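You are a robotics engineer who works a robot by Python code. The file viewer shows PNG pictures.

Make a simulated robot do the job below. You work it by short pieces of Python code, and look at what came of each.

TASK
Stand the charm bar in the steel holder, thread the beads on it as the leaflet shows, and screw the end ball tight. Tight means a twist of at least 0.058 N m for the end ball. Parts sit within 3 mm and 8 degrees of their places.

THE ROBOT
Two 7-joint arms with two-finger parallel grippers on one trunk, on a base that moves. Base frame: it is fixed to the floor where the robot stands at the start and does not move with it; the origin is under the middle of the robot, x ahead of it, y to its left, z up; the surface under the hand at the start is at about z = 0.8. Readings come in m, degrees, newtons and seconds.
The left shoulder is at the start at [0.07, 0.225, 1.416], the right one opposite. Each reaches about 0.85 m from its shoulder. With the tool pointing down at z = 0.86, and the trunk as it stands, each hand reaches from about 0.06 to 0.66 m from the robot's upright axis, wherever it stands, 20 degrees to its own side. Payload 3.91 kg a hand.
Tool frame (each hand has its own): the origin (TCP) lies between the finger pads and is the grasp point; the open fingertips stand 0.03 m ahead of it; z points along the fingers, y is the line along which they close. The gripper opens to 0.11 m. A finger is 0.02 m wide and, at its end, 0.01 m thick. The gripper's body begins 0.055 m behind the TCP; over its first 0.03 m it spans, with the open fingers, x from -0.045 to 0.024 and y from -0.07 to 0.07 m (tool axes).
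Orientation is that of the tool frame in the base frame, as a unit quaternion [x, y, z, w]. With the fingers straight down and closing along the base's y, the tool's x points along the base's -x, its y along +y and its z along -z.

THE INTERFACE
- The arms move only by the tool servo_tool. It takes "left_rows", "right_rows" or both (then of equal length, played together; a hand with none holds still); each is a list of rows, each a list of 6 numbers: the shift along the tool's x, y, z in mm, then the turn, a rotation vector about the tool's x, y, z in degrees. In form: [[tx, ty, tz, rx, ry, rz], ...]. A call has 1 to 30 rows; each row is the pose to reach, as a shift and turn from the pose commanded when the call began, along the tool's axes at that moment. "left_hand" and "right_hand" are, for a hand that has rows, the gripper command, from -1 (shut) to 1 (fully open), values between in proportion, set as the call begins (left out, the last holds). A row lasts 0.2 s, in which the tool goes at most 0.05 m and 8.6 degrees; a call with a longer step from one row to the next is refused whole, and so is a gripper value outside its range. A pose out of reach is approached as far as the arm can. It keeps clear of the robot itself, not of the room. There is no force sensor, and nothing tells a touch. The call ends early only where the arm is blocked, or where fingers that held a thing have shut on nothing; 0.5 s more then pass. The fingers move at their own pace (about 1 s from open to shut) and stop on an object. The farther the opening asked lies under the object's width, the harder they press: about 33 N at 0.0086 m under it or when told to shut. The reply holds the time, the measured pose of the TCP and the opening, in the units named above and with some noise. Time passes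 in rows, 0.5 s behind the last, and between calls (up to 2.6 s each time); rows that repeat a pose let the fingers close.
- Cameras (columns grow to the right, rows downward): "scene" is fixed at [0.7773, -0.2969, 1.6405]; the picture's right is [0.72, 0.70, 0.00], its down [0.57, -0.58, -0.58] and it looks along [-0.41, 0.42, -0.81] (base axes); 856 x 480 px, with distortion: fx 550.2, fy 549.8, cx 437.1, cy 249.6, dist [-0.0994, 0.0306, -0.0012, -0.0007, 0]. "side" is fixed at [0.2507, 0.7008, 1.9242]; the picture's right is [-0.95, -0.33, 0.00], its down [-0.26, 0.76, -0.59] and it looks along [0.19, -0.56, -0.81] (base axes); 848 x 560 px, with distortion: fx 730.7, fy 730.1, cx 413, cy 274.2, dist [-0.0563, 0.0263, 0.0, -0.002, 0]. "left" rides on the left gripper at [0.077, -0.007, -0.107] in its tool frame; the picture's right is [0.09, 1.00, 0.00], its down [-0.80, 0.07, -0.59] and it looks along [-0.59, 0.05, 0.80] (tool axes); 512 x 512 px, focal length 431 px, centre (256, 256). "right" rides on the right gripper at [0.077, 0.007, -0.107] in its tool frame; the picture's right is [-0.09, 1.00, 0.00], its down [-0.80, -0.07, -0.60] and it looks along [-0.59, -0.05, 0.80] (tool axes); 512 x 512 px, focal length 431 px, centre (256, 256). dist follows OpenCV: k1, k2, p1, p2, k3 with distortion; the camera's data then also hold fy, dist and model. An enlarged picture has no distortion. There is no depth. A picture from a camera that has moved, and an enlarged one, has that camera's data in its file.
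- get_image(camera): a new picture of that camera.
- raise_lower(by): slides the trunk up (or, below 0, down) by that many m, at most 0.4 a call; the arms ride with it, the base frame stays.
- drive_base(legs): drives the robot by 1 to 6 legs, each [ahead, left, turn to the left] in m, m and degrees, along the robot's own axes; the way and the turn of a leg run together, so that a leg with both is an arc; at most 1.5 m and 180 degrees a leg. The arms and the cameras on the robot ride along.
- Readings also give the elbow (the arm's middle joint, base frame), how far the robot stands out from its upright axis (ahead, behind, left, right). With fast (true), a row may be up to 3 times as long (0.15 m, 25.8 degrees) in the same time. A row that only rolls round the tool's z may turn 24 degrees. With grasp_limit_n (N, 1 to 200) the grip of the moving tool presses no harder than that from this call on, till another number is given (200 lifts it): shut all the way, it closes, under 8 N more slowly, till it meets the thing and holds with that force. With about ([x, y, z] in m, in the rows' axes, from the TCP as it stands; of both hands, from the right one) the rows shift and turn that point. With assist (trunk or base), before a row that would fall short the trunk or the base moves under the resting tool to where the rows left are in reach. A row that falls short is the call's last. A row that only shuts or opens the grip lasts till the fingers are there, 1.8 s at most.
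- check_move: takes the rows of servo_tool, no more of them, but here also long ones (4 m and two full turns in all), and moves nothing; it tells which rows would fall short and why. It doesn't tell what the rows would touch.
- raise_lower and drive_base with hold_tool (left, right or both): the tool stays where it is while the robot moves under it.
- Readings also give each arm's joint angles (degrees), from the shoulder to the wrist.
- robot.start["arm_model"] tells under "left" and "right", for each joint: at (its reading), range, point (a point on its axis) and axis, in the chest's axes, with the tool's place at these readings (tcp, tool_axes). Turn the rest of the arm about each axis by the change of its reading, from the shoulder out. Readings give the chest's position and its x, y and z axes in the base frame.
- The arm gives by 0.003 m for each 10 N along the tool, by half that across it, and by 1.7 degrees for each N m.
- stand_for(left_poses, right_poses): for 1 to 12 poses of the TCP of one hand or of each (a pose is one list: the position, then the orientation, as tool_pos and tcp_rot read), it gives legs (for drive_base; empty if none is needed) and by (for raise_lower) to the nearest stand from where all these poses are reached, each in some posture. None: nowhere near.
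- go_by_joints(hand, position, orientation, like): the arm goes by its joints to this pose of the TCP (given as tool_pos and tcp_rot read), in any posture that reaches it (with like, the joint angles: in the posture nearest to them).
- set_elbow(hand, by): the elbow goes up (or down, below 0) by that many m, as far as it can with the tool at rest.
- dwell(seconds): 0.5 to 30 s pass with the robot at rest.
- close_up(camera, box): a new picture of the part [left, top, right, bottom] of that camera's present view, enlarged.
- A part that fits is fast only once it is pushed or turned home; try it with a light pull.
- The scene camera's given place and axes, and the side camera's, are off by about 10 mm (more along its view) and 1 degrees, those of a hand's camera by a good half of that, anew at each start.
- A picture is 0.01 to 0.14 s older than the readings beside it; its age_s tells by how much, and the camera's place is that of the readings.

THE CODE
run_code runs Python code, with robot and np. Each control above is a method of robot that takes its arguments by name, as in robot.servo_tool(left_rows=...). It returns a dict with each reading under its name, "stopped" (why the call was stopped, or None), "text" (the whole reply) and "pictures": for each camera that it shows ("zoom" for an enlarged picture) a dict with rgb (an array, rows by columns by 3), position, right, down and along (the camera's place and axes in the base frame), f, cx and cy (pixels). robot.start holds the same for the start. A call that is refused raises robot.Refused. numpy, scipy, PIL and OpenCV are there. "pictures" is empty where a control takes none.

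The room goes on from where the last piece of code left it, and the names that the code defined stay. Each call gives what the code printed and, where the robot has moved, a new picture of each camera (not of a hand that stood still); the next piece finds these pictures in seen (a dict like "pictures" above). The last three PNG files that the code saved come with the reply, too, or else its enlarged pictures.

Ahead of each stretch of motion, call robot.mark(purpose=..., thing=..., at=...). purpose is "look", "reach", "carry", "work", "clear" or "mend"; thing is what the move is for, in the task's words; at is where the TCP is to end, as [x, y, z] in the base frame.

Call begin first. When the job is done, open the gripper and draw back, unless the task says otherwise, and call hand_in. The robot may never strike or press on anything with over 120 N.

Request:
begin()

```text
The code runs in /workdir/runs/start0.
t: 0.0
left_tool_pos: [0.4459, 0.2513, 1.0601]
left_tcp_rot: [-0.001, 1.0, 0.0, -0.001]
left_opening: 0.11
left_joint angles: [72.4, 54.9, -84.2, 103.1, -83.7, -11.8, 137.0]
left_elbow: [0.252, 0.4582, 1.3603]
right_tool_pos: [0.3711, -0.0563, 1.023]
right_tcp_rot: [0.0, 1.0, -0.001, -0.001]
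right_opening: 0.1103
right_joint angles: [-4.3, 2.5, -29.3, 114.0, 0.2, -108.9, 29.2]
right_elbow: [0.0638, -0.2293, 1.1157]
trunk travel left (down, up): [-0.911, 0.029]
robot x, y, heading: [0.0011, 0.0002, 0.1]
stands out: [0.516, 0.265, 0.531, 0.296]
chest position: [0.0041, 0.0024, 1.4157]
chest axes: [[1.0, 0.0, -0.0032], [0.0, 1.0, -0.0012], [0.0032, 0.0012, 1.0]]
at 0 s; pictures: scene, right, left, side
```

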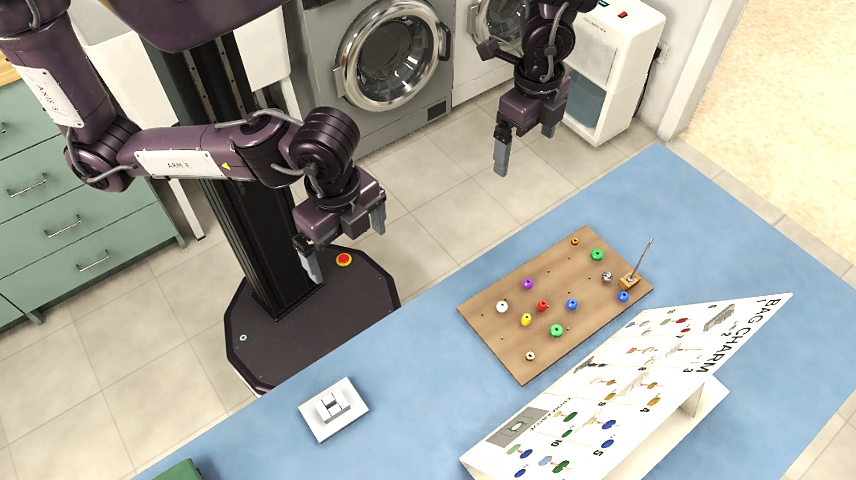

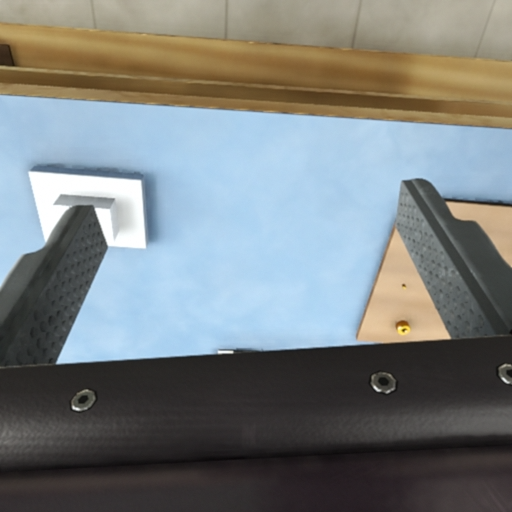

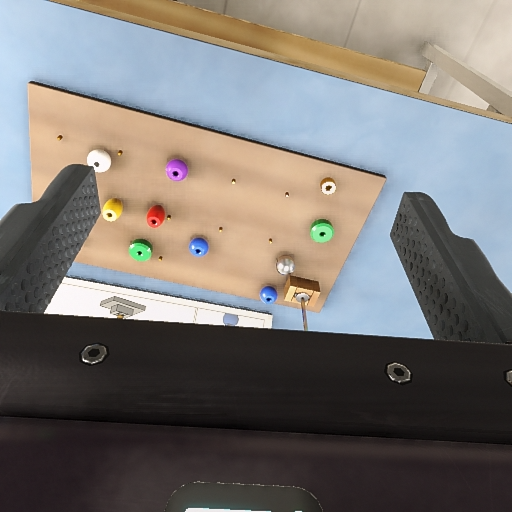

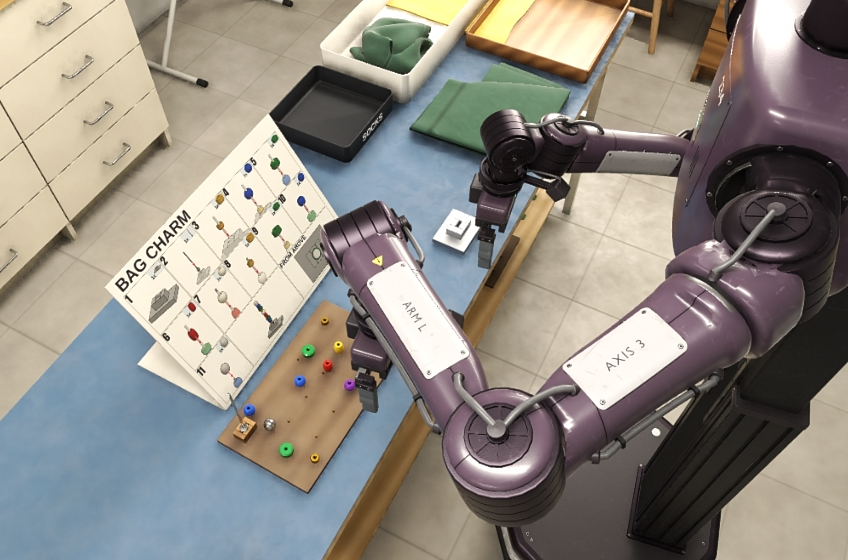

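```python
from PIL import Image
import cv2
def save(p,name): Image.fromarray(np.asarray(p['rgb']).astype(np.uint8)).save(name)
def zoom(cam,box,name=None):
    r=robot.close_up(camera=cam,box=box); p=r['pictures']['zoom']
    if name: save(p,name)
    return p
p=zoom('side',[95,105,345,415],'a.png'); print(p['rgb'].shape, {k:v for k,v in p.items() if k!='rgb'})
p=zoom('side',[100,230,240,370],'b.png')
p=zoom('side',[190,120,330,260],'c.png')
print(robot.start.keys()); print(robot.start['arm_model'])
for c,p in robot.start['pictures'].items(): print(c,{k:v for k,v in p.items() if k!='rgb'})
```

```text
(565, 848, 3) {'position': array([0.2507, 0.7008, 1.9242]), 'right': array([-0.9453, -0.3263,  0.    ]), 'down': array([-0.2638,  0.7642, -0.5886]), 'along': array([ 0.192 , -0.5563, -0.8085]), 'f': 1317.6, 'cx': 774.6, 'cy': 308.6, 'age_s': 0.035}
dict_keys(['stopped', 'text', 't', 'left_tool_pos', 'left_tcp_rot', 'left_opening', 'left_joint angles', 'left_elbow', 'right_tool_pos', 'right_tcp_rot', 'right_opening', 'right_joint angles', 'right_elbow', 'trunk travel left (down, up)', 'robot x, y, heading', 'stands out', 'chest position', 'chest axes', 'pictures', 'arm_model'])
{'left': {'at': [72.39, 54.89, -84.22, 103.06, -83.69, -11.84, 137.04], 'range': [[-66.0, 170.0], [-23.0, 147.0], [-147.0, 147.0], [2.0, 144.0], [-84.0, 84.0], [-115.0, 115.0], [-172.0, 172.0]], 'point': [[0.0654, 0.1533, 0.0006], [0.0654, 0.2233, 0.0007], [0.1148, 0.297, -0.0147], [0.2462, 0.4573, -0.0537], [0.4492, 0.2592, -0.0878], [0.4383, 0.2488, -0.1613], [0.4385, 0.2489, -0.2163]], 'axis': [[0.0, -1.0, -0.0012], [0.2995, -0.0011, 0.9541], [-0.5488, -0.8182, 0.1713], [-0.2193, -0.0568, -0.974], [-0.7169, -0.6678, 0.2004], [-0.6819, 0.7314, -0.0019], [-0.0049, -0.0019, 1.0]], 'slides': [False, False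, False, False, False, False, False], 'tcp': [0.4392, 0.2492, -0.3513], 'tool_axes': [[-1.0, -0.0005, -0.0049], [-0.0005, 1.0, 0.0019], [0.0049, 0.0019, -1.0]]}, 'right': {'at': [-4.28, 2.54, -29.3, 113.95, 0.24, -108.86, 29.17], 'range': [[-66.0, 170.0], [-23.0, 147.0], [-147.0, 147.0], [2.0, 144.0], [-84.0, 84.0], [-115.0, 115.0], [-172.0, 172.0]], 'point': [[0.0654, -0.1567, 0.0002], [0.0654, -0.2267, 0.0001], [0.059, -0.2306, -0.0895], [0.0614, -0.2299, -0.3005], [0.3016, -0.0943, -0.2258], [0.3634, -0.0598, -0.2012], [0.3637, -0.0597, -0.2562]], 'axis': [[0.0, -1.0, -0.0012], [-0.9974, -0.0001, 0.0715], [-0.0714, -0.0432, -0.9965], [0.4908, -0.8713, 0.0026], [0.2872, 0.159, -0.9446], [0.4874, -0.8732, 0.0012], [0.0053, 0.0016, -1.0]], 'slides': [False, False, False, False, False, False, False], 'tcp': [0.3644, -0.0595, -0.3912], 'tool_axes': [[-1.0, 0.0, -0.0053], [0.0, 1.0, 0.0016], [0.0053, 0.0016, -1.0]]}}
scene {'position': array([ 0.7773, -0.2969,  1.6405]), 'right': array([0.7152, 0.6989, 0.    ]), 'down': array([ 0.5677, -0.5809, -0.5834]), 'along': array([-0.4078,  0.4172, -0.8122]), 'f': 550.2, 'cx': 437.1, 'cy': 249.6, 'fy': 549.8, 'dist': array([-0.0994,  0.0306, -0.0012, -0.0007,  0.    ]), 'model': 'radial', 'age_s': 0.042}
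right {'position': array([ 0.2955, -0.0484,  1.1292]), 'right': array([ 0.0866,  0.9962, -0.001 ]), 'down': array([ 0.8013, -0.0691,  0.5943]), 'along': array([ 0.592 , -0.0523, -0.8043]), 'f': 430.8, 'cx': 256.0, 'cy': 256.0, 'age_s': 0.041}
left {'position': array([0.3686, 0.2459, 1.1674]), 'right': array([-8.98e-02,  9.96e-01, -8.00e-04]), 'down': array([0.8027, 0.0728, 0.592 ]), 'along': array([ 0.5897,  0.0526, -0.8059]), 'f': 430.8, 'cx': 256.0, 'cy': 256.0, 'age_s': 0.028}
side {'position': array([0.2507, 0.7008, 1.9242]), 'right': array([-0.9453, -0.3263,  0.    ]), 'down': array([-0.2638,  0.7642, -0.5886]), 'along': array([ 0.192 , -0.5563, -0.8085]), 'f': 730.7, 'cx': 413.0, 'cy': 274.2, 'fy': 730.1, 'dist': array([-0.0563,  0.0263,  0.    , -0.002 ,  0.    ]), 'model': 'radial', 'age_s': 0.035}
at 0 s; pictures: a.png, b.png, c.png
```

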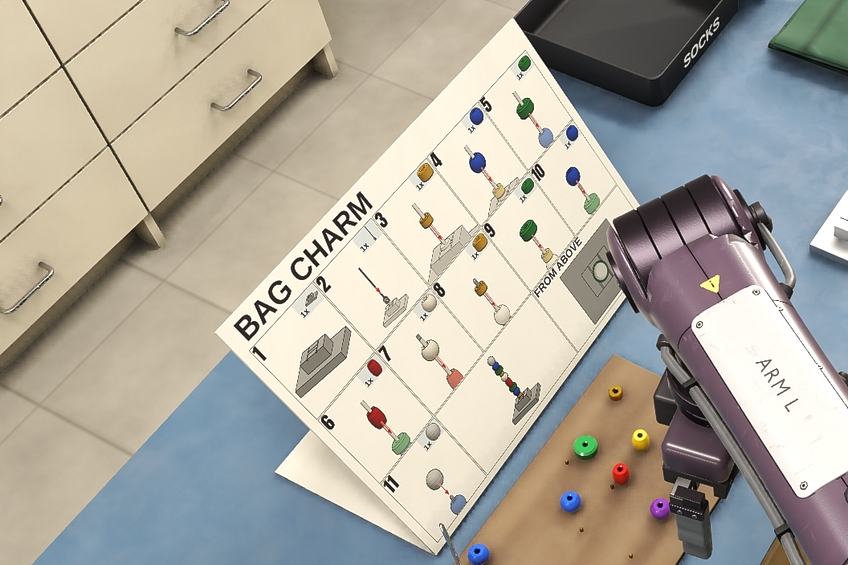

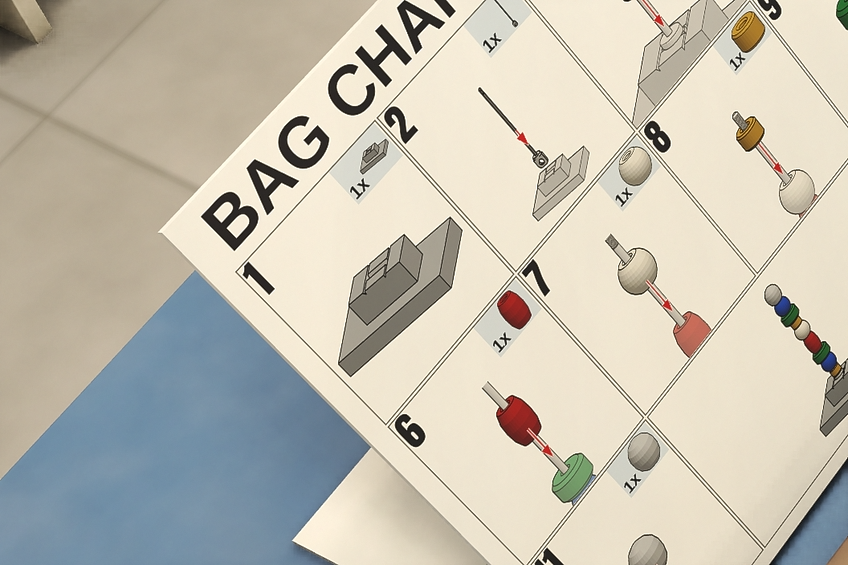

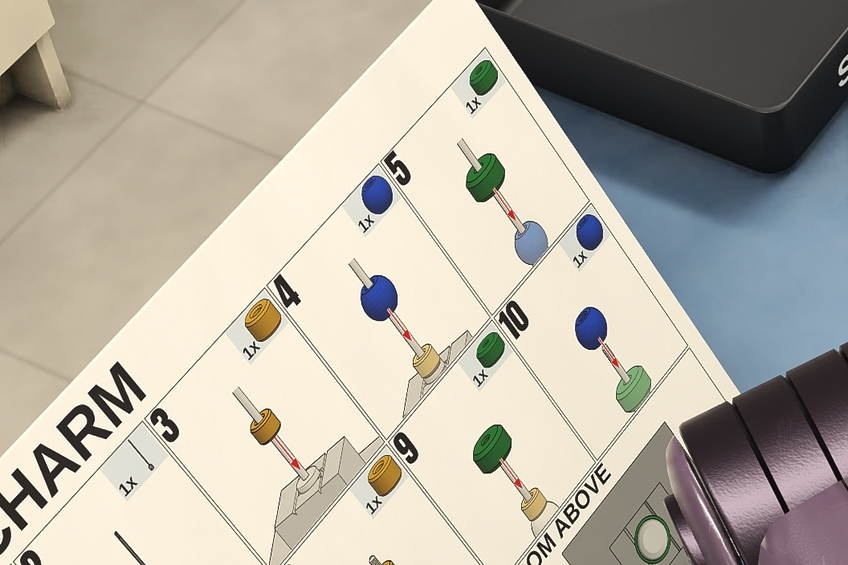

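```python
p=zoom('side',[165,235,235,285],'a.png')
p=zoom('side',[235,285,305,345],'b.png')
p=zoom('side',[195,345,265,400],'c.png')
```

```text
at 0 s; pictures: a.png, b.png, c.png
```

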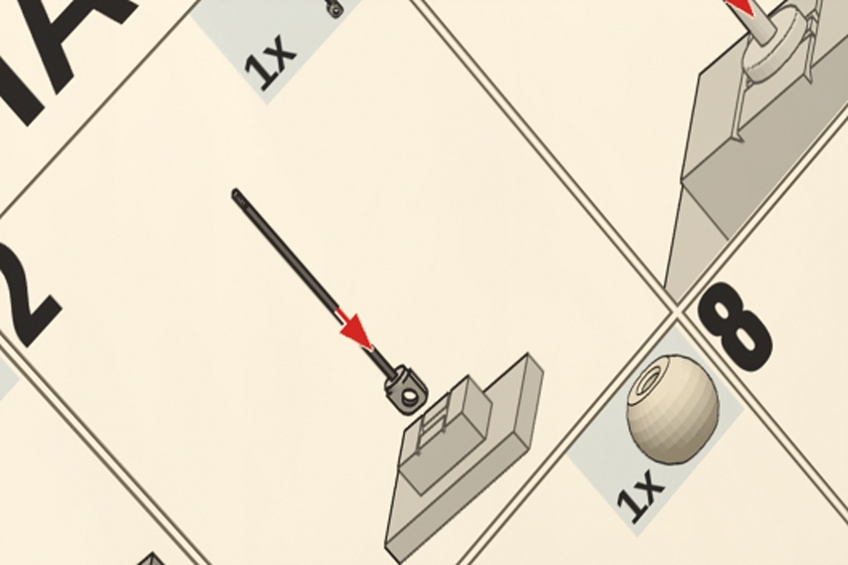

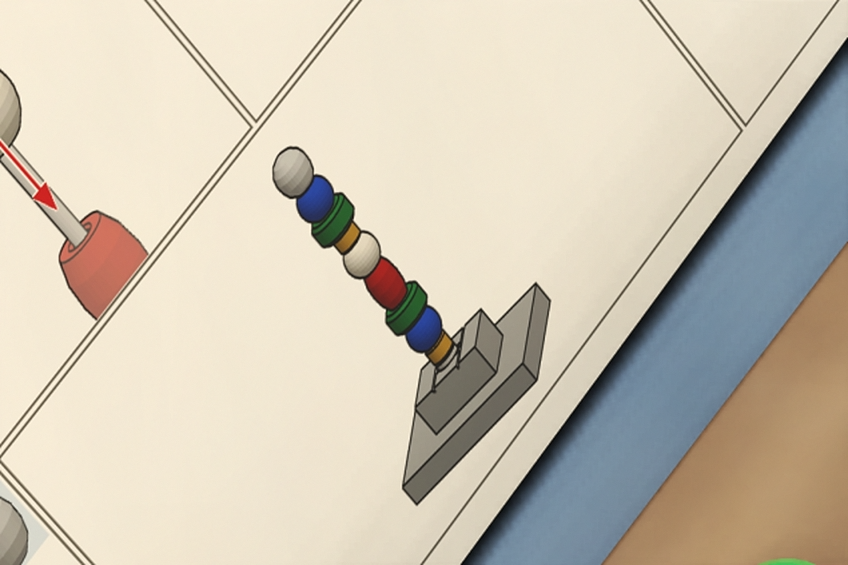

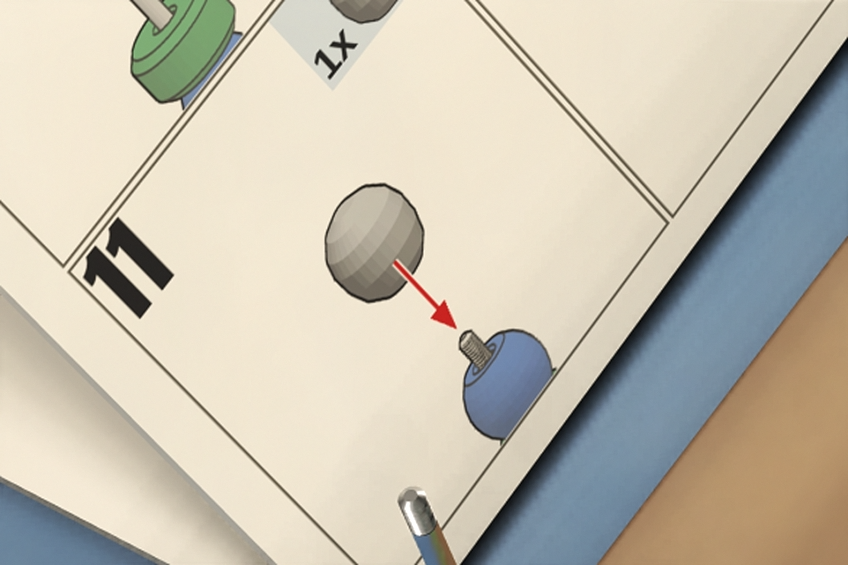

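```python
p=zoom('scene',[450,210,680,390],'a.png')
p=zoom('scene',[285,370,385,450],'b.png')
p=zoom('scene',[585,230,675,310],'c.png')
```

```text
at 0 s; pictures: a.png, b.png, c.png
```

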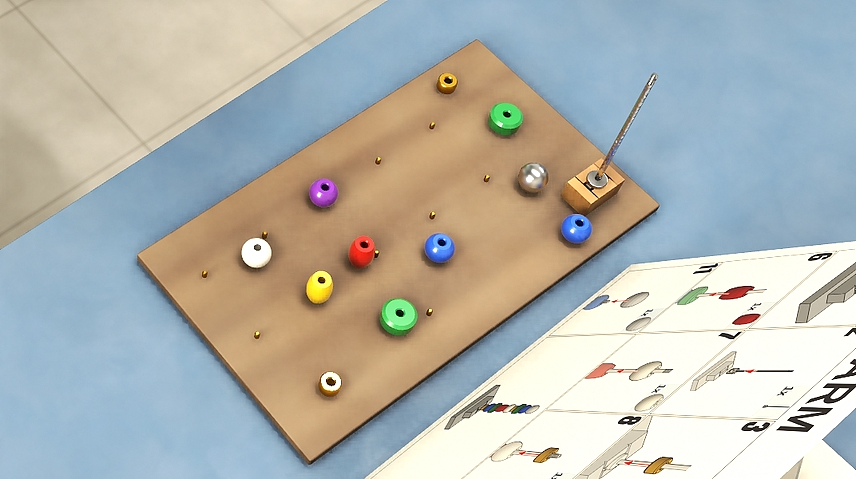

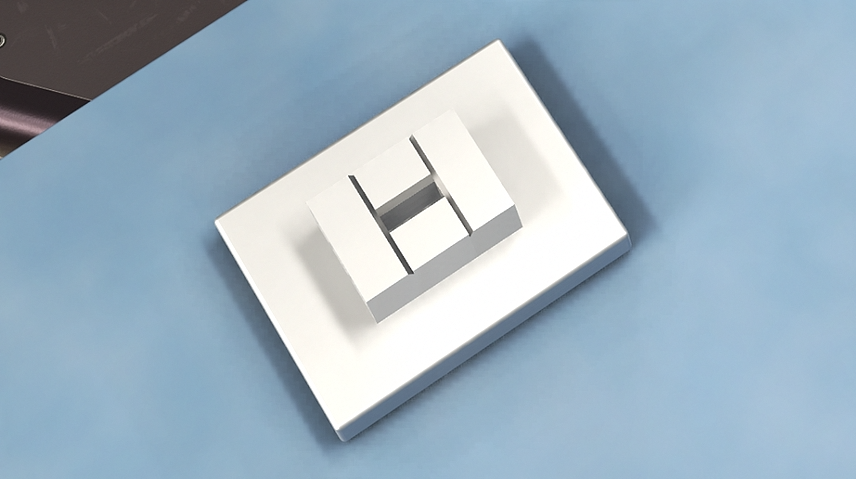

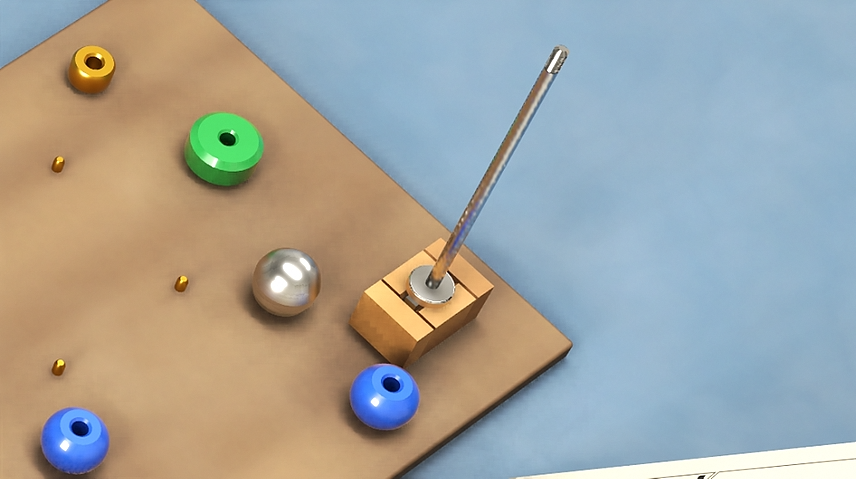

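```python
p=zoom('side',[205,300,385,500],'a.png')
p=zoom('side',[420,200,495,260],'b.png')
p=zoom('side',[210,385,300,450],'c.png')
```

```text
at 0 s; pictures: a.png, b.png, c.png
```

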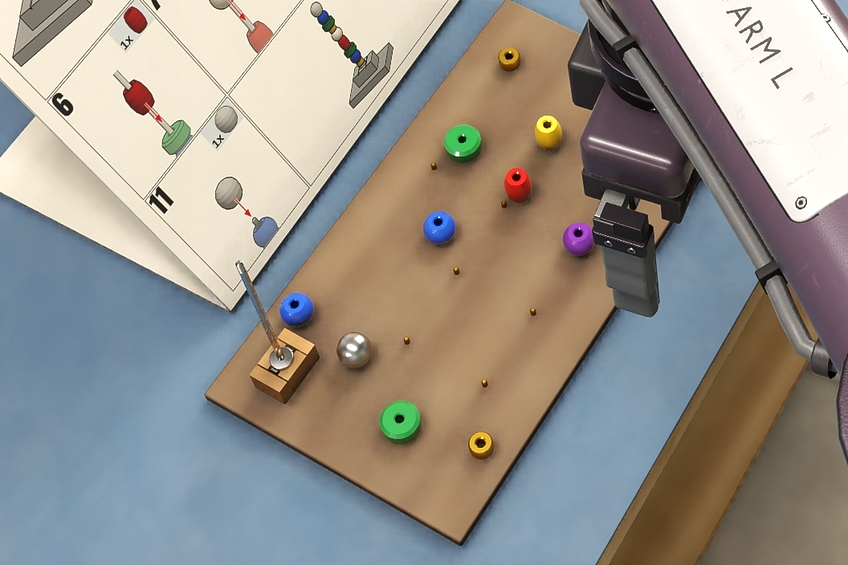

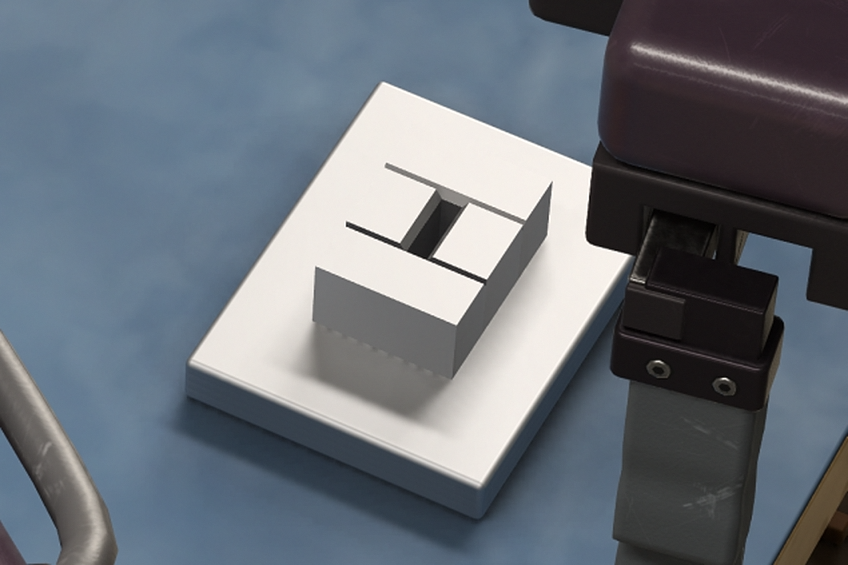

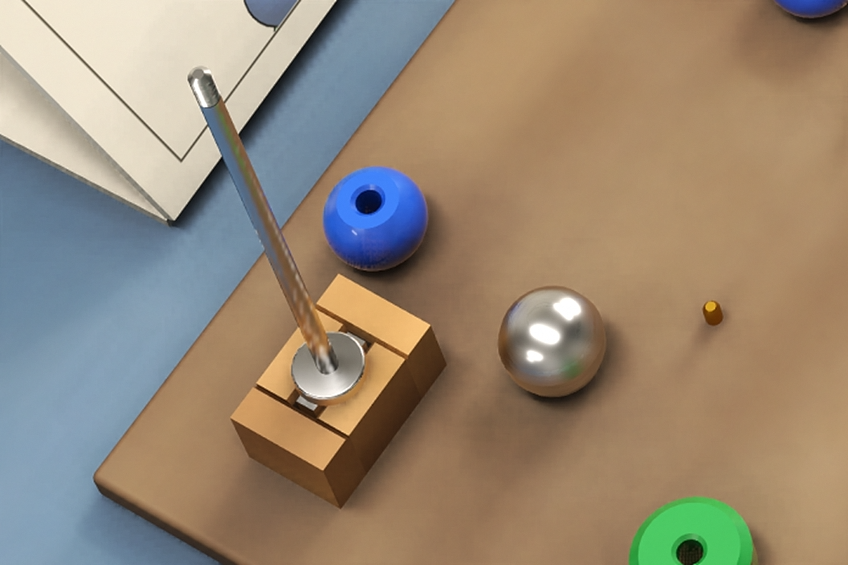

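```python
from scipy.spatial.transform import Rotation as Rot
import time
np.set_printoptions(precision=4,suppress=True,linewidth=160)
r=robot.get_image(camera='left'); print(r['text']); print(r.keys())
for i in range(6):
    t0=time.time(); r=robot.get_image(camera='left'); p=r['pictures']['left']; print(p['position'],p['along'],p['right'],r.get('left_tool_pos'),r.get('left_tcp_rot'),time.time()-t0)
p=zoom('left',[230,160,400,330],'a.png'); print(p['rgb'].shape,{k:v for k,v in p.items() if k!='rgb'})
p=zoom('left',[50,120,220,290],'b.png')
p=zoom('right',[10,130,170,290],'c.png')
```

```text
taken
dict_keys(['stopped', 'text', 'taken', 'pictures'])
[0.3686 0.2459 1.1674] [ 0.5897  0.0526 -0.8059] [-0.0898  0.996  -0.0008] None None 0.5892539024353027
[0.3686 0.2459 1.1674] [ 0.5897  0.0526 -0.8059] [-0.0898  0.996  -0.0008] None None 0.3738834857940674
[0.3686 0.2459 1.1674] [ 0.5897  0.0526 -0.8059] [-0.0898  0.996  -0.0008] None None 0.3157668113708496
[0.3686 0.2459 1.1674] [ 0.5897  0.0526 -0.8059] [-0.0898  0.996  -0.0008] None None 0.30124568939208984
[0.3686 0.2459 1.1674] [ 0.5897  0.0526 -0.8059] [-0.0898  0.996  -0.0008] None None 0.2792477607727051
[0.3686 0.2459 1.1674] [ 0.5897  0.0526 -0.8059] [-0.0898  0.996  -0.0008] None None 0.2823984622955322
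(512, 512, 3) {'position': array([0.3686, 0.2459, 1.1674]), 'right': array([-0.0898,  0.996 , -0.0008]), 'down': array([0.8027, 0.0728, 0.592 ]), 'along': array([ 0.5897,  0.0526, -0.8059]), 'f': 1297.5, 'cx': 78.3, 'cy': 289.1, 'age_s': 0.028}
at 0 s; pictures: a.png, b.png, c.png
```

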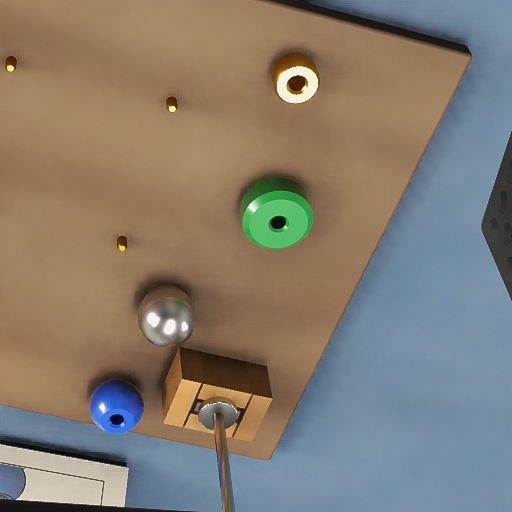

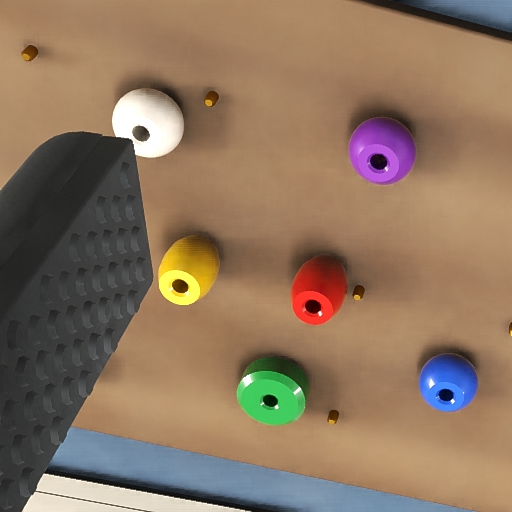

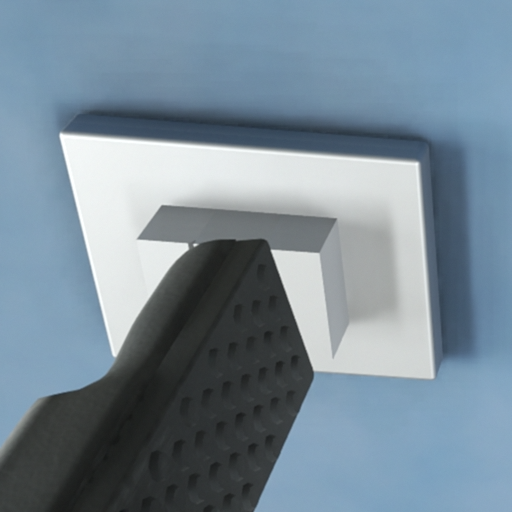

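```python
from scipy.optimize import least_squares
S=robot.start['pictures']
def camR(p): 
    M=np.array([p['right'],p['down'],p['along']]).T
    U,_,Vt=np.linalg.svd(M); return U@Vt
def norm_uv(p,px):
    px=np.array(px,float)
    if 'dist' in p and p.get('dist') is not None:
        K=np.array([[p['f'],0,p['cx']],[0,p.get('fy',p['f']),p['cy']],[0,0,1]])
        return cv2.undistortPoints(px.reshape(-1,1,2),K,np.array(p['dist'])).reshape(px.shape)
    return (px-[p['cx'],p['cy']])/p['f']
def uv_px(p,uv):
    uv=np.array(uv,float)
    if 'dist' in p and p.get('dist') is not None:
        K=np.array([[p['f'],0,p['cx']],[0,p.get('fy',p['f']),p['cy']],[0,0,1]])
        X=np.c_[uv.reshape(-1,2),np.ones(uv.size//2)]
        return cv2.projectPoints(X,np.zeros(3),np.zeros(3),K,np.array(p['dist']))[0].reshape(uv.shape)
    return uv*p['f']+[p['cx'],p['cy']]
def ray(p,px):
    d=camR(p)@np.r_[norm_uv(p,px),1]; return np.array(p['position']),d/np.linalg.norm(d)
def tri(rays):
    A=np.zeros((3,3));b=np.zeros(3)
    for o,d in rays:
        M=np.eye(3)-np.outer(d,d);A+=M;b+=M@o
    X=np.linalg.solve(A,b)
    return X,np.array([np.linalg.norm(np.cross(X-o,d)) for o,d in rays])*1000
raw={'goldA':dict(scene=(575,240),side=(315,457),left=(328.5,188)),
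'greenA':dict(scene=(597,253),side=(286,448),left=(322,234)),
'ball':dict(scene=(607,277),side=(270,424),left=(285,264.5)),
'blueA':dict(scene=(624,294),side=(249,408),left=(269,299)),
'blueB':dict(scene=(572.5,301),side=(300,379),left=(198,251)),
'red':dict(scene=(543,302),side=(327.5,363),left=(154,222)),
'yellow':dict(scene=(526,316),side=(338.5,344),left=(110,215)),
'purple':dict(scene=(528,281),side=(349.5,382.5),left=(175.5,174)),
'greenB':dict(scene=(557,328),side=(308.5,349.5),left=(139.5,253)),
'white':dict(scene=(503,303),left=(96.5,164)),
'goldB':dict(scene=(530.5,355),side=(325,320),right=(403,330)),
'tip':dict(scene=(652,239),side=(229.5,393)),
'collar':dict(scene=(630,278),side=(244,427),left=(302,297)),
'slot':dict(scene=(333,404),side=(458.5,224))}
P0={}
for k,v in raw.items():
    X,e=tri([ray(S[c],px) for c,px in v.items()]);P0[k]=X;print(k,X,e)
```

```text
goldA [0.5396 0.3266 0.818 ] [6.9979 5.0249 2.6409]
greenA [0.5878 0.329  0.8209] [7.2234 5.6338 2.0875]
ball [0.6304 0.2992 0.8182] [6.6341 5.7112 1.3584]
blueA [0.6735 0.287  0.8238] [6.8134 5.6487 1.4798]
blueB [0.6162 0.2108 0.8252] [6.4539 5.0703 1.5827]
red [0.5825 0.1704 0.8313] [6.9189 4.9482 2.0675]
yellow [0.579  0.1298 0.8306] [7.5687 4.9163 2.8299]
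purple [0.5354 0.1896 0.8248] [7.1051 4.5588 2.6423]
greenB [0.6274 0.1522 0.8211] [5.8885 4.5332 1.4344]
white [0.5305 0.1222 0.8268] [3.9263 3.9263]
goldB [0.6273 0.0797 0.818 ] [6.2383 7.0499 7.2441]
tip [0.6647 0.3204 0.9439] [5.6152 5.6152]
collar [0.664  0.3209 0.8274] [7.7219 6.4458 1.7185]
slot [ 0.4633 -0.1973  0.8312] [3.4457 3.4457]
at 0 s; pictures: none, as the robot has not moved
```

```python
from PIL import ImageDraw
SZ={'scene':(856,480),'side':(848,560),'left':(512,512),'right':(512,512)}
def zoomat(cam,c,k=6,name=None):
    W,H=SZ[cam]; w,h=W/k,H/k
    l=min(max(c[0]-w/2,0),W-w); t=min(max(c[1]-h/2,0),H-h)
    box=[int(round(l)),int(round(t)),int(round(l))+int(w),int(round(t))+int(h)]
    box[2]=min(box[2],W);box[3]=min(box[3],H)
    p=zoom(cam,box,name); p['cam']=cam; return p
def gam(a,g): return (255*(np.asarray(a)/255.)**g).astype(np.uint8)
def view(p,box=None,s=1,g=1.0,step=50,marks=(),lines=()):
    a=gam(p['rgb'],g); H,W=a.shape[:2]
    if box is None: box=(0,0,W,H)
    box=[int(b) for b in box]
    im=Image.fromarray(a).crop(box); im=im.resize((int(im.width*s),int(im.height*s)),Image.BICUBIC)
    d=ImageDraw.Draw(im)
    if step:
        for x in range((box[0]//step+1)*step,box[2],step):
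            X=(x-box[0])*s; d.line([X,0,X,6],fill=(255,0,255)); d.text((X+2,5),str(x),fill=(255,0,255))
        for y in range((box[1]//step+1)*step,box[3],step):
            Y=(y-box[1])*s; d.line([0,Y,6,Y],fill=(255,0,255)); d.text((8,Y-5),str(y),fill=(255,0,255))
    for m in marks:
        X=(m[0]-box[0])*s-.5;Y=(m[1]-box[1])*s-.5
        d.line([X-5,Y,X+5,Y],fill=(255,0,0));d.line([X,Y-5,X,Y+5],fill=(255,0,0))
    for L in lines:
        L=(np.array(L)-box[:2])*s
        d.line([tuple(q) for q in L],fill=(255,0,255))
    return im
def sheet(ims,name,cols=2):
    w=max(i.width for i in ims);h=max(i.height for i in ims);rows=(len(ims)+cols-1)//cols
    o=Image.new('RGB',(w*cols,h*rows))
    for n,i in enumerate(ims): o.paste(i,((n%cols)*w,(n//cols)*h))
    o.save(name)
f1=zoomat('left',(90,192));f2=zoomat('left',(405,215))
sheet([view(f1,g=.6),view(f2,g=.6)],'a.png')
p=zoom('left',[0,0,512,512]); view(p,s=2,g=.6).save('b.png')
```

```text
at 0 s; pictures: a.png, b.png
```

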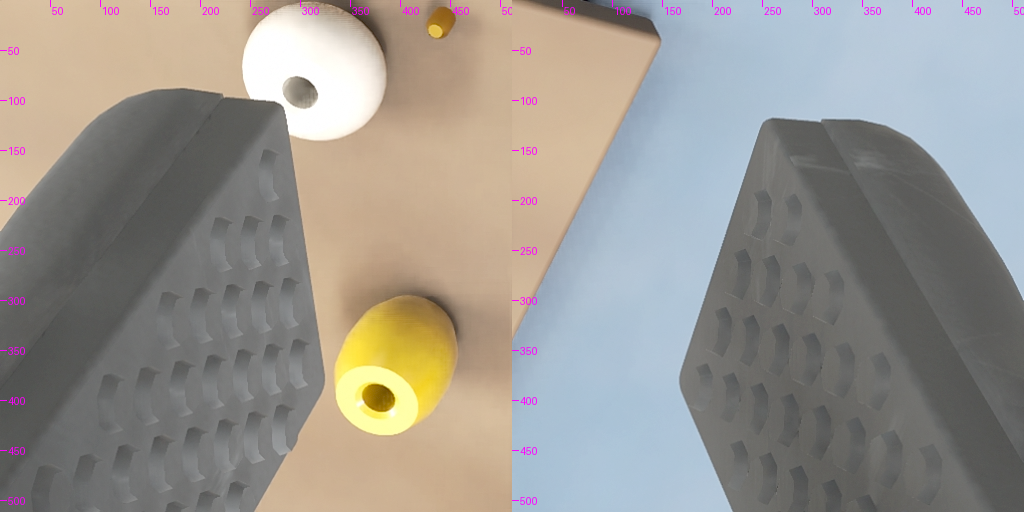

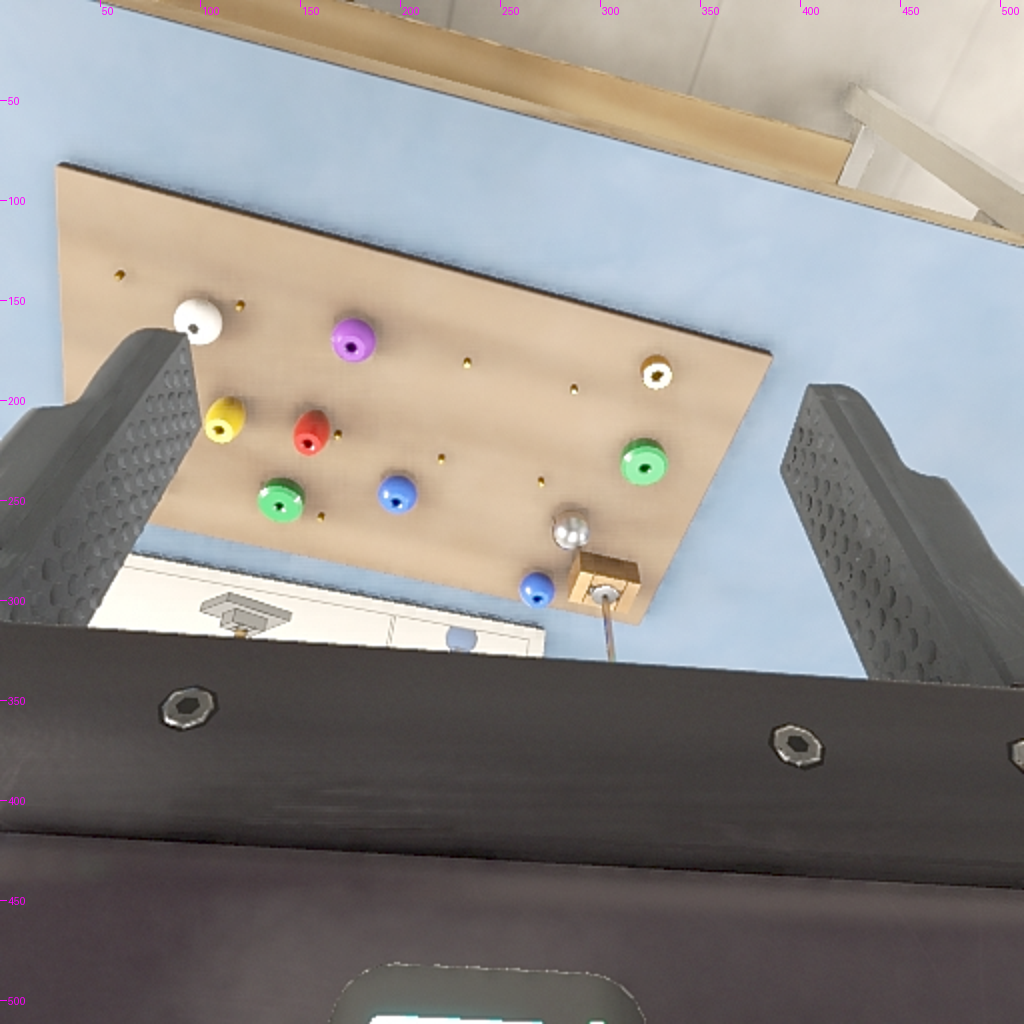

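```python
Z0={}
for k,v in raw.items():
    for c,px in v.items():
        Z0[k,c]=zoomat(c,px)
def to_zoom(pz,praw,px): return uv_px(pz,norm_uv(praw,px))
def colmask(rgb,kind):
    hsv=cv2.cvtColor(np.asarray(rgb).astype(np.uint8),cv2.COLOR_RGB2HSV).astype(int);h,s,v=hsv[...,0],hsv[...,1],hsv[...,2]
    if kind=='green': m=(h>45)&(h<90)&(s>60)
    elif kind=='blue': m=(h>104)&(h<130)&(s>110)
    elif kind=='purple': m=(h>130)&(h<165)&(s>80)
    elif kind=='red': m=((h<5)|(h>172))&(s>150)
    elif kind=='yellow': m=(h>17)&(h<35)&(s>140)
    elif kind=='gold': m=(h>8)&(h<35)&(s>175)
    elif kind=='white': m=(s<50)&(v>120)
    return m.astype(np.uint8)
def blob(p,kind,near):
    m=colmask(p['rgb'],kind); m=cv2.morphologyEx(m,cv2.MORPH_OPEN,np.ones((2,2),np.uint8),anchor=(0,0)) if False else m
    cs,_=cv2.findContours(m,cv2.RETR_EXTERNAL,cv2.CHAIN_APPROX_NONE)
    cs=[cv2.convexHull(c) for c in cs]; cs=[c for c in cs if cv2.contourArea(c)>800]
    def cen(c): M=cv2.moments(c); return np.array([M['m10'],M['m01']])/M['m00']+.5
    c=min(cs,key=lambda c:np.linalg.norm(cen(c)-near)); return cen(c),c[:,0]+.5
ims=[];B0={}
for k in ['goldA','goldB','greenA','greenB','blueA','blueB','red','yellow','purple','white']:
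    for c,px in raw[k].items():
        p=Z0[k,c];q=to_zoom(p,S[c],px)
        try:
            ce,h=blob(p,k.rstrip('AB'),q);B0[k,c]=ce
            ims.append(view(p,(ce[0]-90,ce[1]-90,ce[0]+90,ce[1]+90),marks=[ce],lines=[np.r_[h,h[:1]]],step=0))
        except Exception as e: print(k,c,e)
sheet(ims,'a.png',6)
view(Z0['slot','scene']).save('b.png');view(Z0['slot','side']).save('c.png')
```

```text
at 0 s; pictures: a.png, b.png, c.png
```

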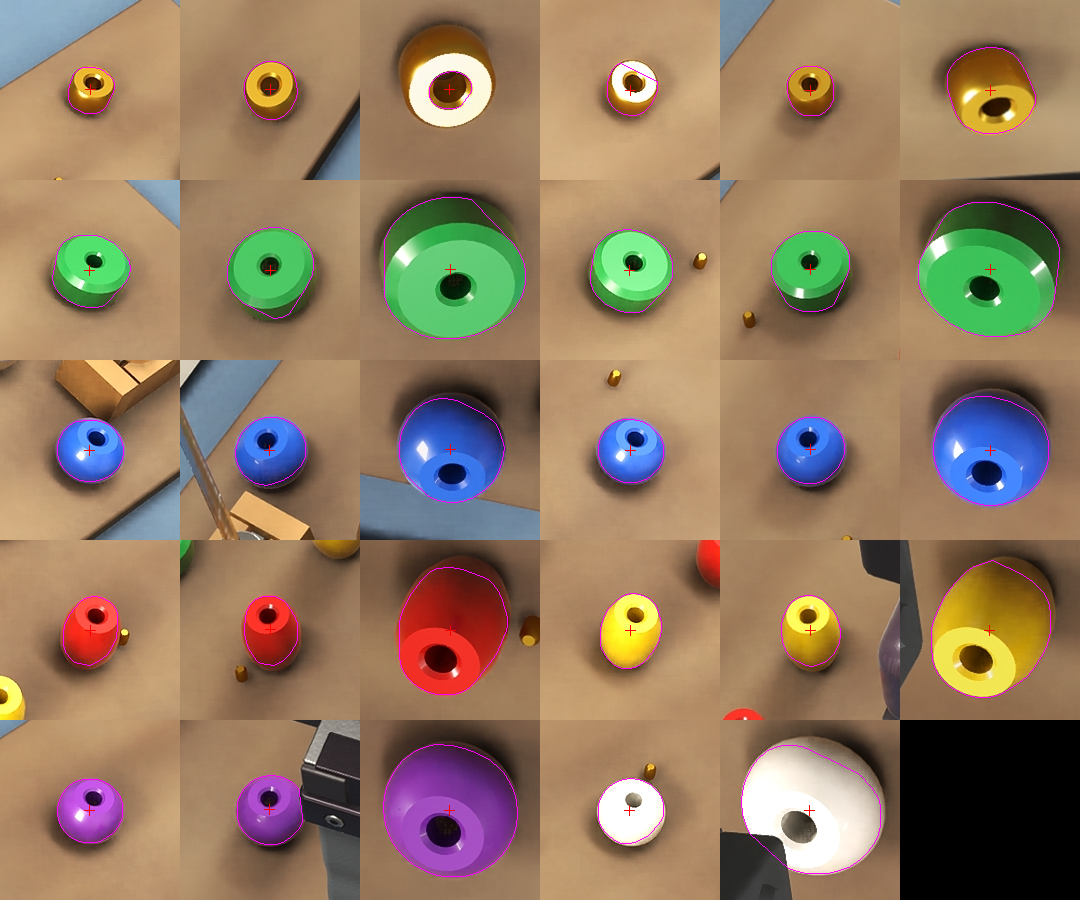

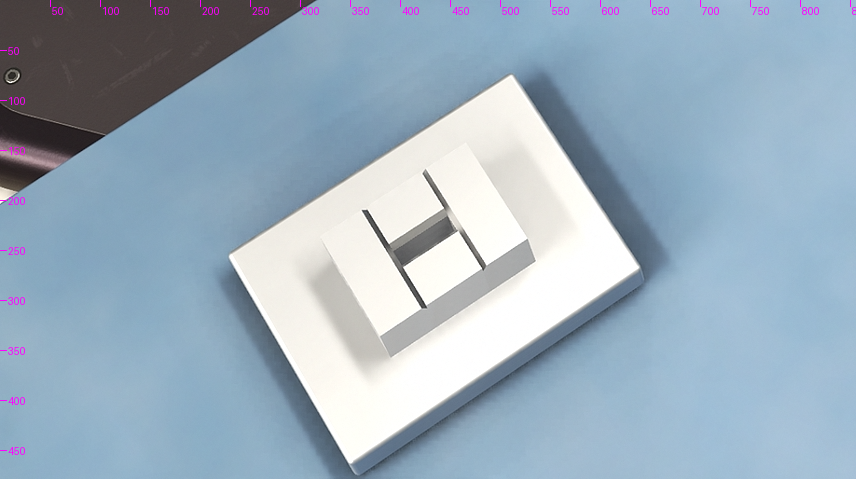

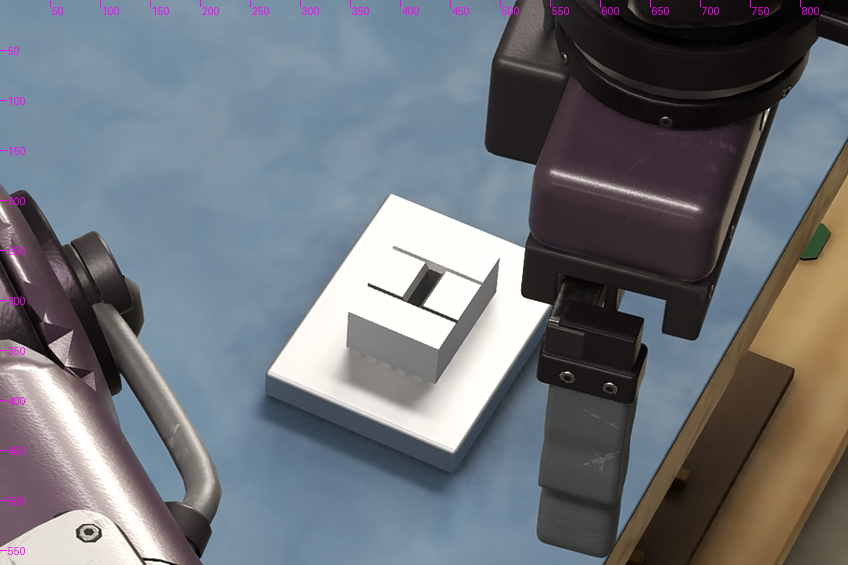

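```python
from scipy.ndimage import map_coordinates,gaussian_filter
from scipy.optimize import minimize
def proj(p,X,pose=None):
    R,t=pose if pose is not None else (camR(p),np.array(p['position']))
    c=(np.asarray(X,float)-t)@R
    return uv_px(p,c[...,:2]/c[...,2:])
def samp(img,q): return map_coordinates(img,[q[...,1]-.5,q[...,0]-.5],order=1,mode='nearest')
def holefit(p,X,guess,rr=(0.0017,0.0029),search=14,pose=None,axis=None):
    g=np.log(gaussian_filter(np.asarray(p['rgb']).astype(float).max(2),0.8)+40)
    a=np.linspace(0,2*np.pi,48,endpoint=False);C=np.c_[np.cos(a),np.sin(a),0*a]
    if axis is not None: C=C@axis.T
    E=(proj(p,X+C*0.001,pose)-proj(p,X,pose))*1000
    n=E/np.linalg.norm(E,axis=1)[:,None]
    def sc(c,r):
        q=c[...,None,:]+E*r; return np.tanh((samp(g,q+1.2*n)-samp(g,q-1.2*n))*2).mean(-1)
    st=max(1,search/14)
    G=np.stack(np.meshgrid(np.arange(-search,search+1,st),np.arange(-search,search+1,st)),-1).reshape(-1,2)+np.array(guess)
    best=max(((s.max(),tuple(G[s.argmax()]),r) for r in np.linspace(*rr,17) for s in [sc(G,r)]))
    x0=np.r_[best[1],best[2]*1e4]
    o=minimize(lambda x:-sc(x[:2],x[2]/1e4),x0,method='Nelder-Mead',options=dict(initial_simplex=np.r_[[x0],x0+np.eye(3)*.5]))
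    return o.x[:2],o.x[2]/1e4,-o.fun,o.x[:2]+E*o.x[2]/1e4
ims=[];H0={}
for k in ['goldA','goldB','greenA','greenB','blueA','blueB','red','yellow','purple','white']:
    for c,px in raw[k].items():
        p=Z0[k,c];q=to_zoom(p,S[c],px)
        ce,r,s,h=holefit(p,P0[k],q);H0[k,c]=ce;print(k,c,ce,round(r*1000,2),round(s,2))
        ims.append(view(p,(ce[0]-30,ce[1]-30,ce[0]+30,ce[1]+30),s=2.5,marks=[ce],lines=[h],step=0))
sheet(ims,'a.png',6)
Z0['slot','right']=zoom('right',[20,140,160,280])
sheet([view(Z0['collar','scene'],(328,140,528,340),s=2.5,step=20),view(Z0['collar','side'],(324,190,524,390),s=2.5,step=20),view(Z0['collar','left'],(120,100,400,380),s=1.8,step=20),view(Z0['slot','right'])],'b.png')
```

```text
goldA scene [424.2236 242.8036] 2.55 0.86
goldA side [426.7938 288.0556] 2.51 0.83
goldA left [256.6443 256.6391] 2.58 0.72
goldB scene [424.6253 241.6941] 2.58 0.81
goldB side [425.7755 285.6   ] 2.46 0.89
goldB right [264.59   258.8954] 2.29 0.87
greenA scene [425.2256 241.4852] 2.41 0.92
greenA side [427.5967 290.1198] 2.44 0.9
greenA left [261.5077 258.5881] 2.41 0.91
greenB scene [420.9479 244.9366] 2.43 0.94
greenB side [421.7203 283.101 ] 2.41 0.91
greenB left [257.6037 259.4322] 2.39 0.91
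blueA scene [423.863  240.7115] 2.4 0.86
blueA side [425.414  285.9933] 2.39 0.85
blueA left [258.2275 260.8891] 2.38 0.86
blueB scene [426.7115 245.2052] 2.41 0.85
blueB side [425.084  285.2682] 2.38 0.86
blueB left [259.9285 260.2974] 2.38 0.86
red scene [425.044  245.2145] 2.38 0.82
red side [423.8859 286.0564] 2.38 0.85
red left [258.7679 258.0928] 2.39 0.85
yellow scene [429.5272 243.104 ] 2.4 0.67
yellow side [423.1713 288.4795] 2.4 0.79
yellow left [258.1911 259.4874] 2.4 0.79
purple scene [426.677  240.6536] 2.42 0.89
purple side [424.2735 285.895 ] 2.4 0.89
purple left [257.588  257.4992] 2.4 0.89
white scene [421.5277 247.3283] 2.37 0.65
white left [257.7358 261.1241] 2.39 0.75
at 0 s; pictures: a.png, b.png
```

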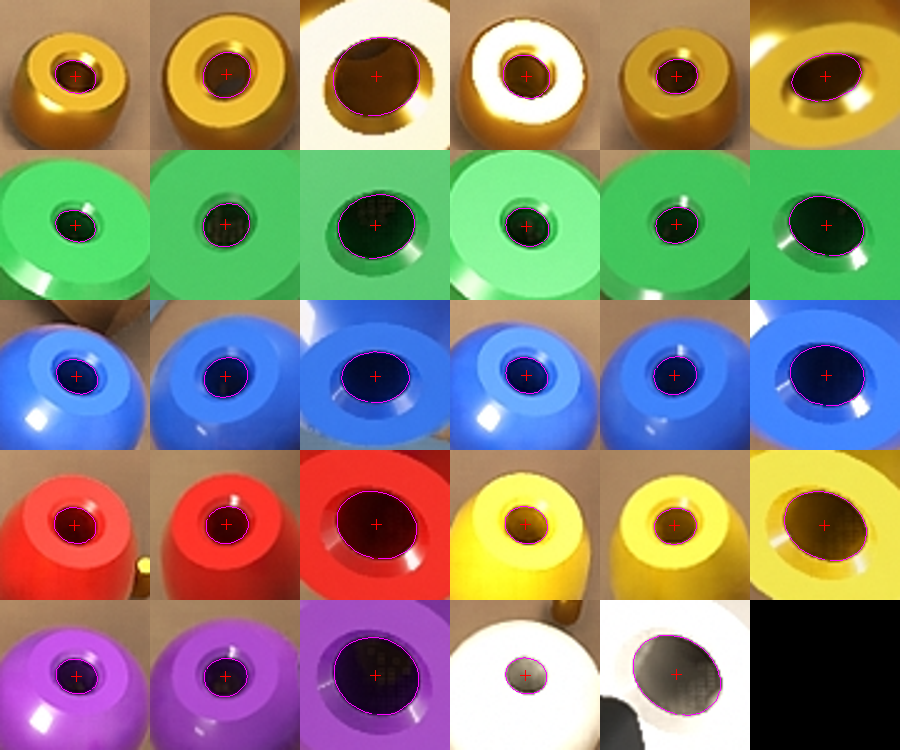

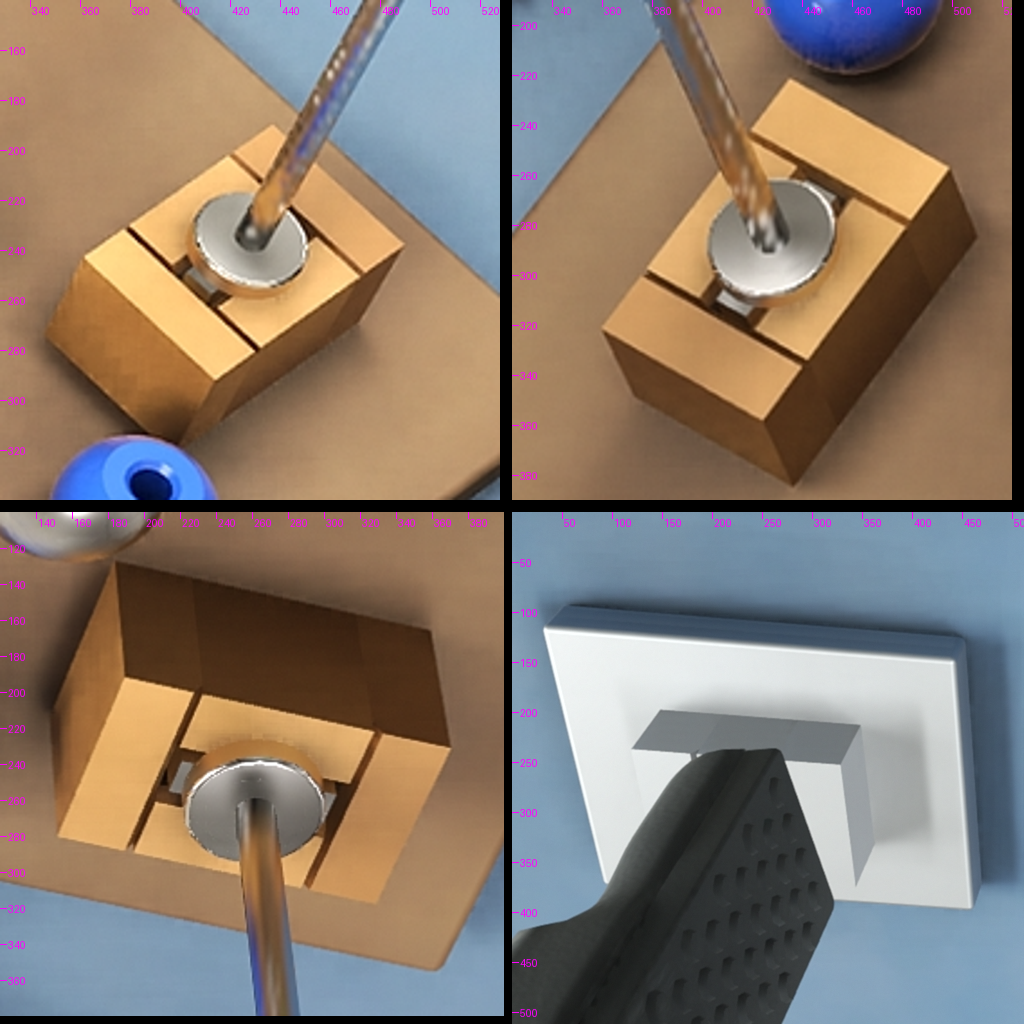

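```python
g1=zoomat('right',(95,228));g2=zoomat('right',(405,205))
sheet([view(g1,g=.6),view(g2,g=.6)],'a.png')
h1=zoomat('scene',(525,150));h2=zoomat('scene',(348,252));h3=zoomat('side',(370,395));h4=Z0['slot','side']
sheet([view(h1,g=.7),view(h2,g=.7)],'b.png',1)
sheet([view(h3,(300,250,550,450),s=2,g=.7),view(h4,(450,365,700,565),s=2,g=.7),view(Z0['tip','scene'],(378,200,478,280),s=5,step=10),view(Z0['tip','side'],(374,245,474,325),s=5,step=10)],'c.png')
```

```text
at 0 s; pictures: a.png, b.png, c.png
```

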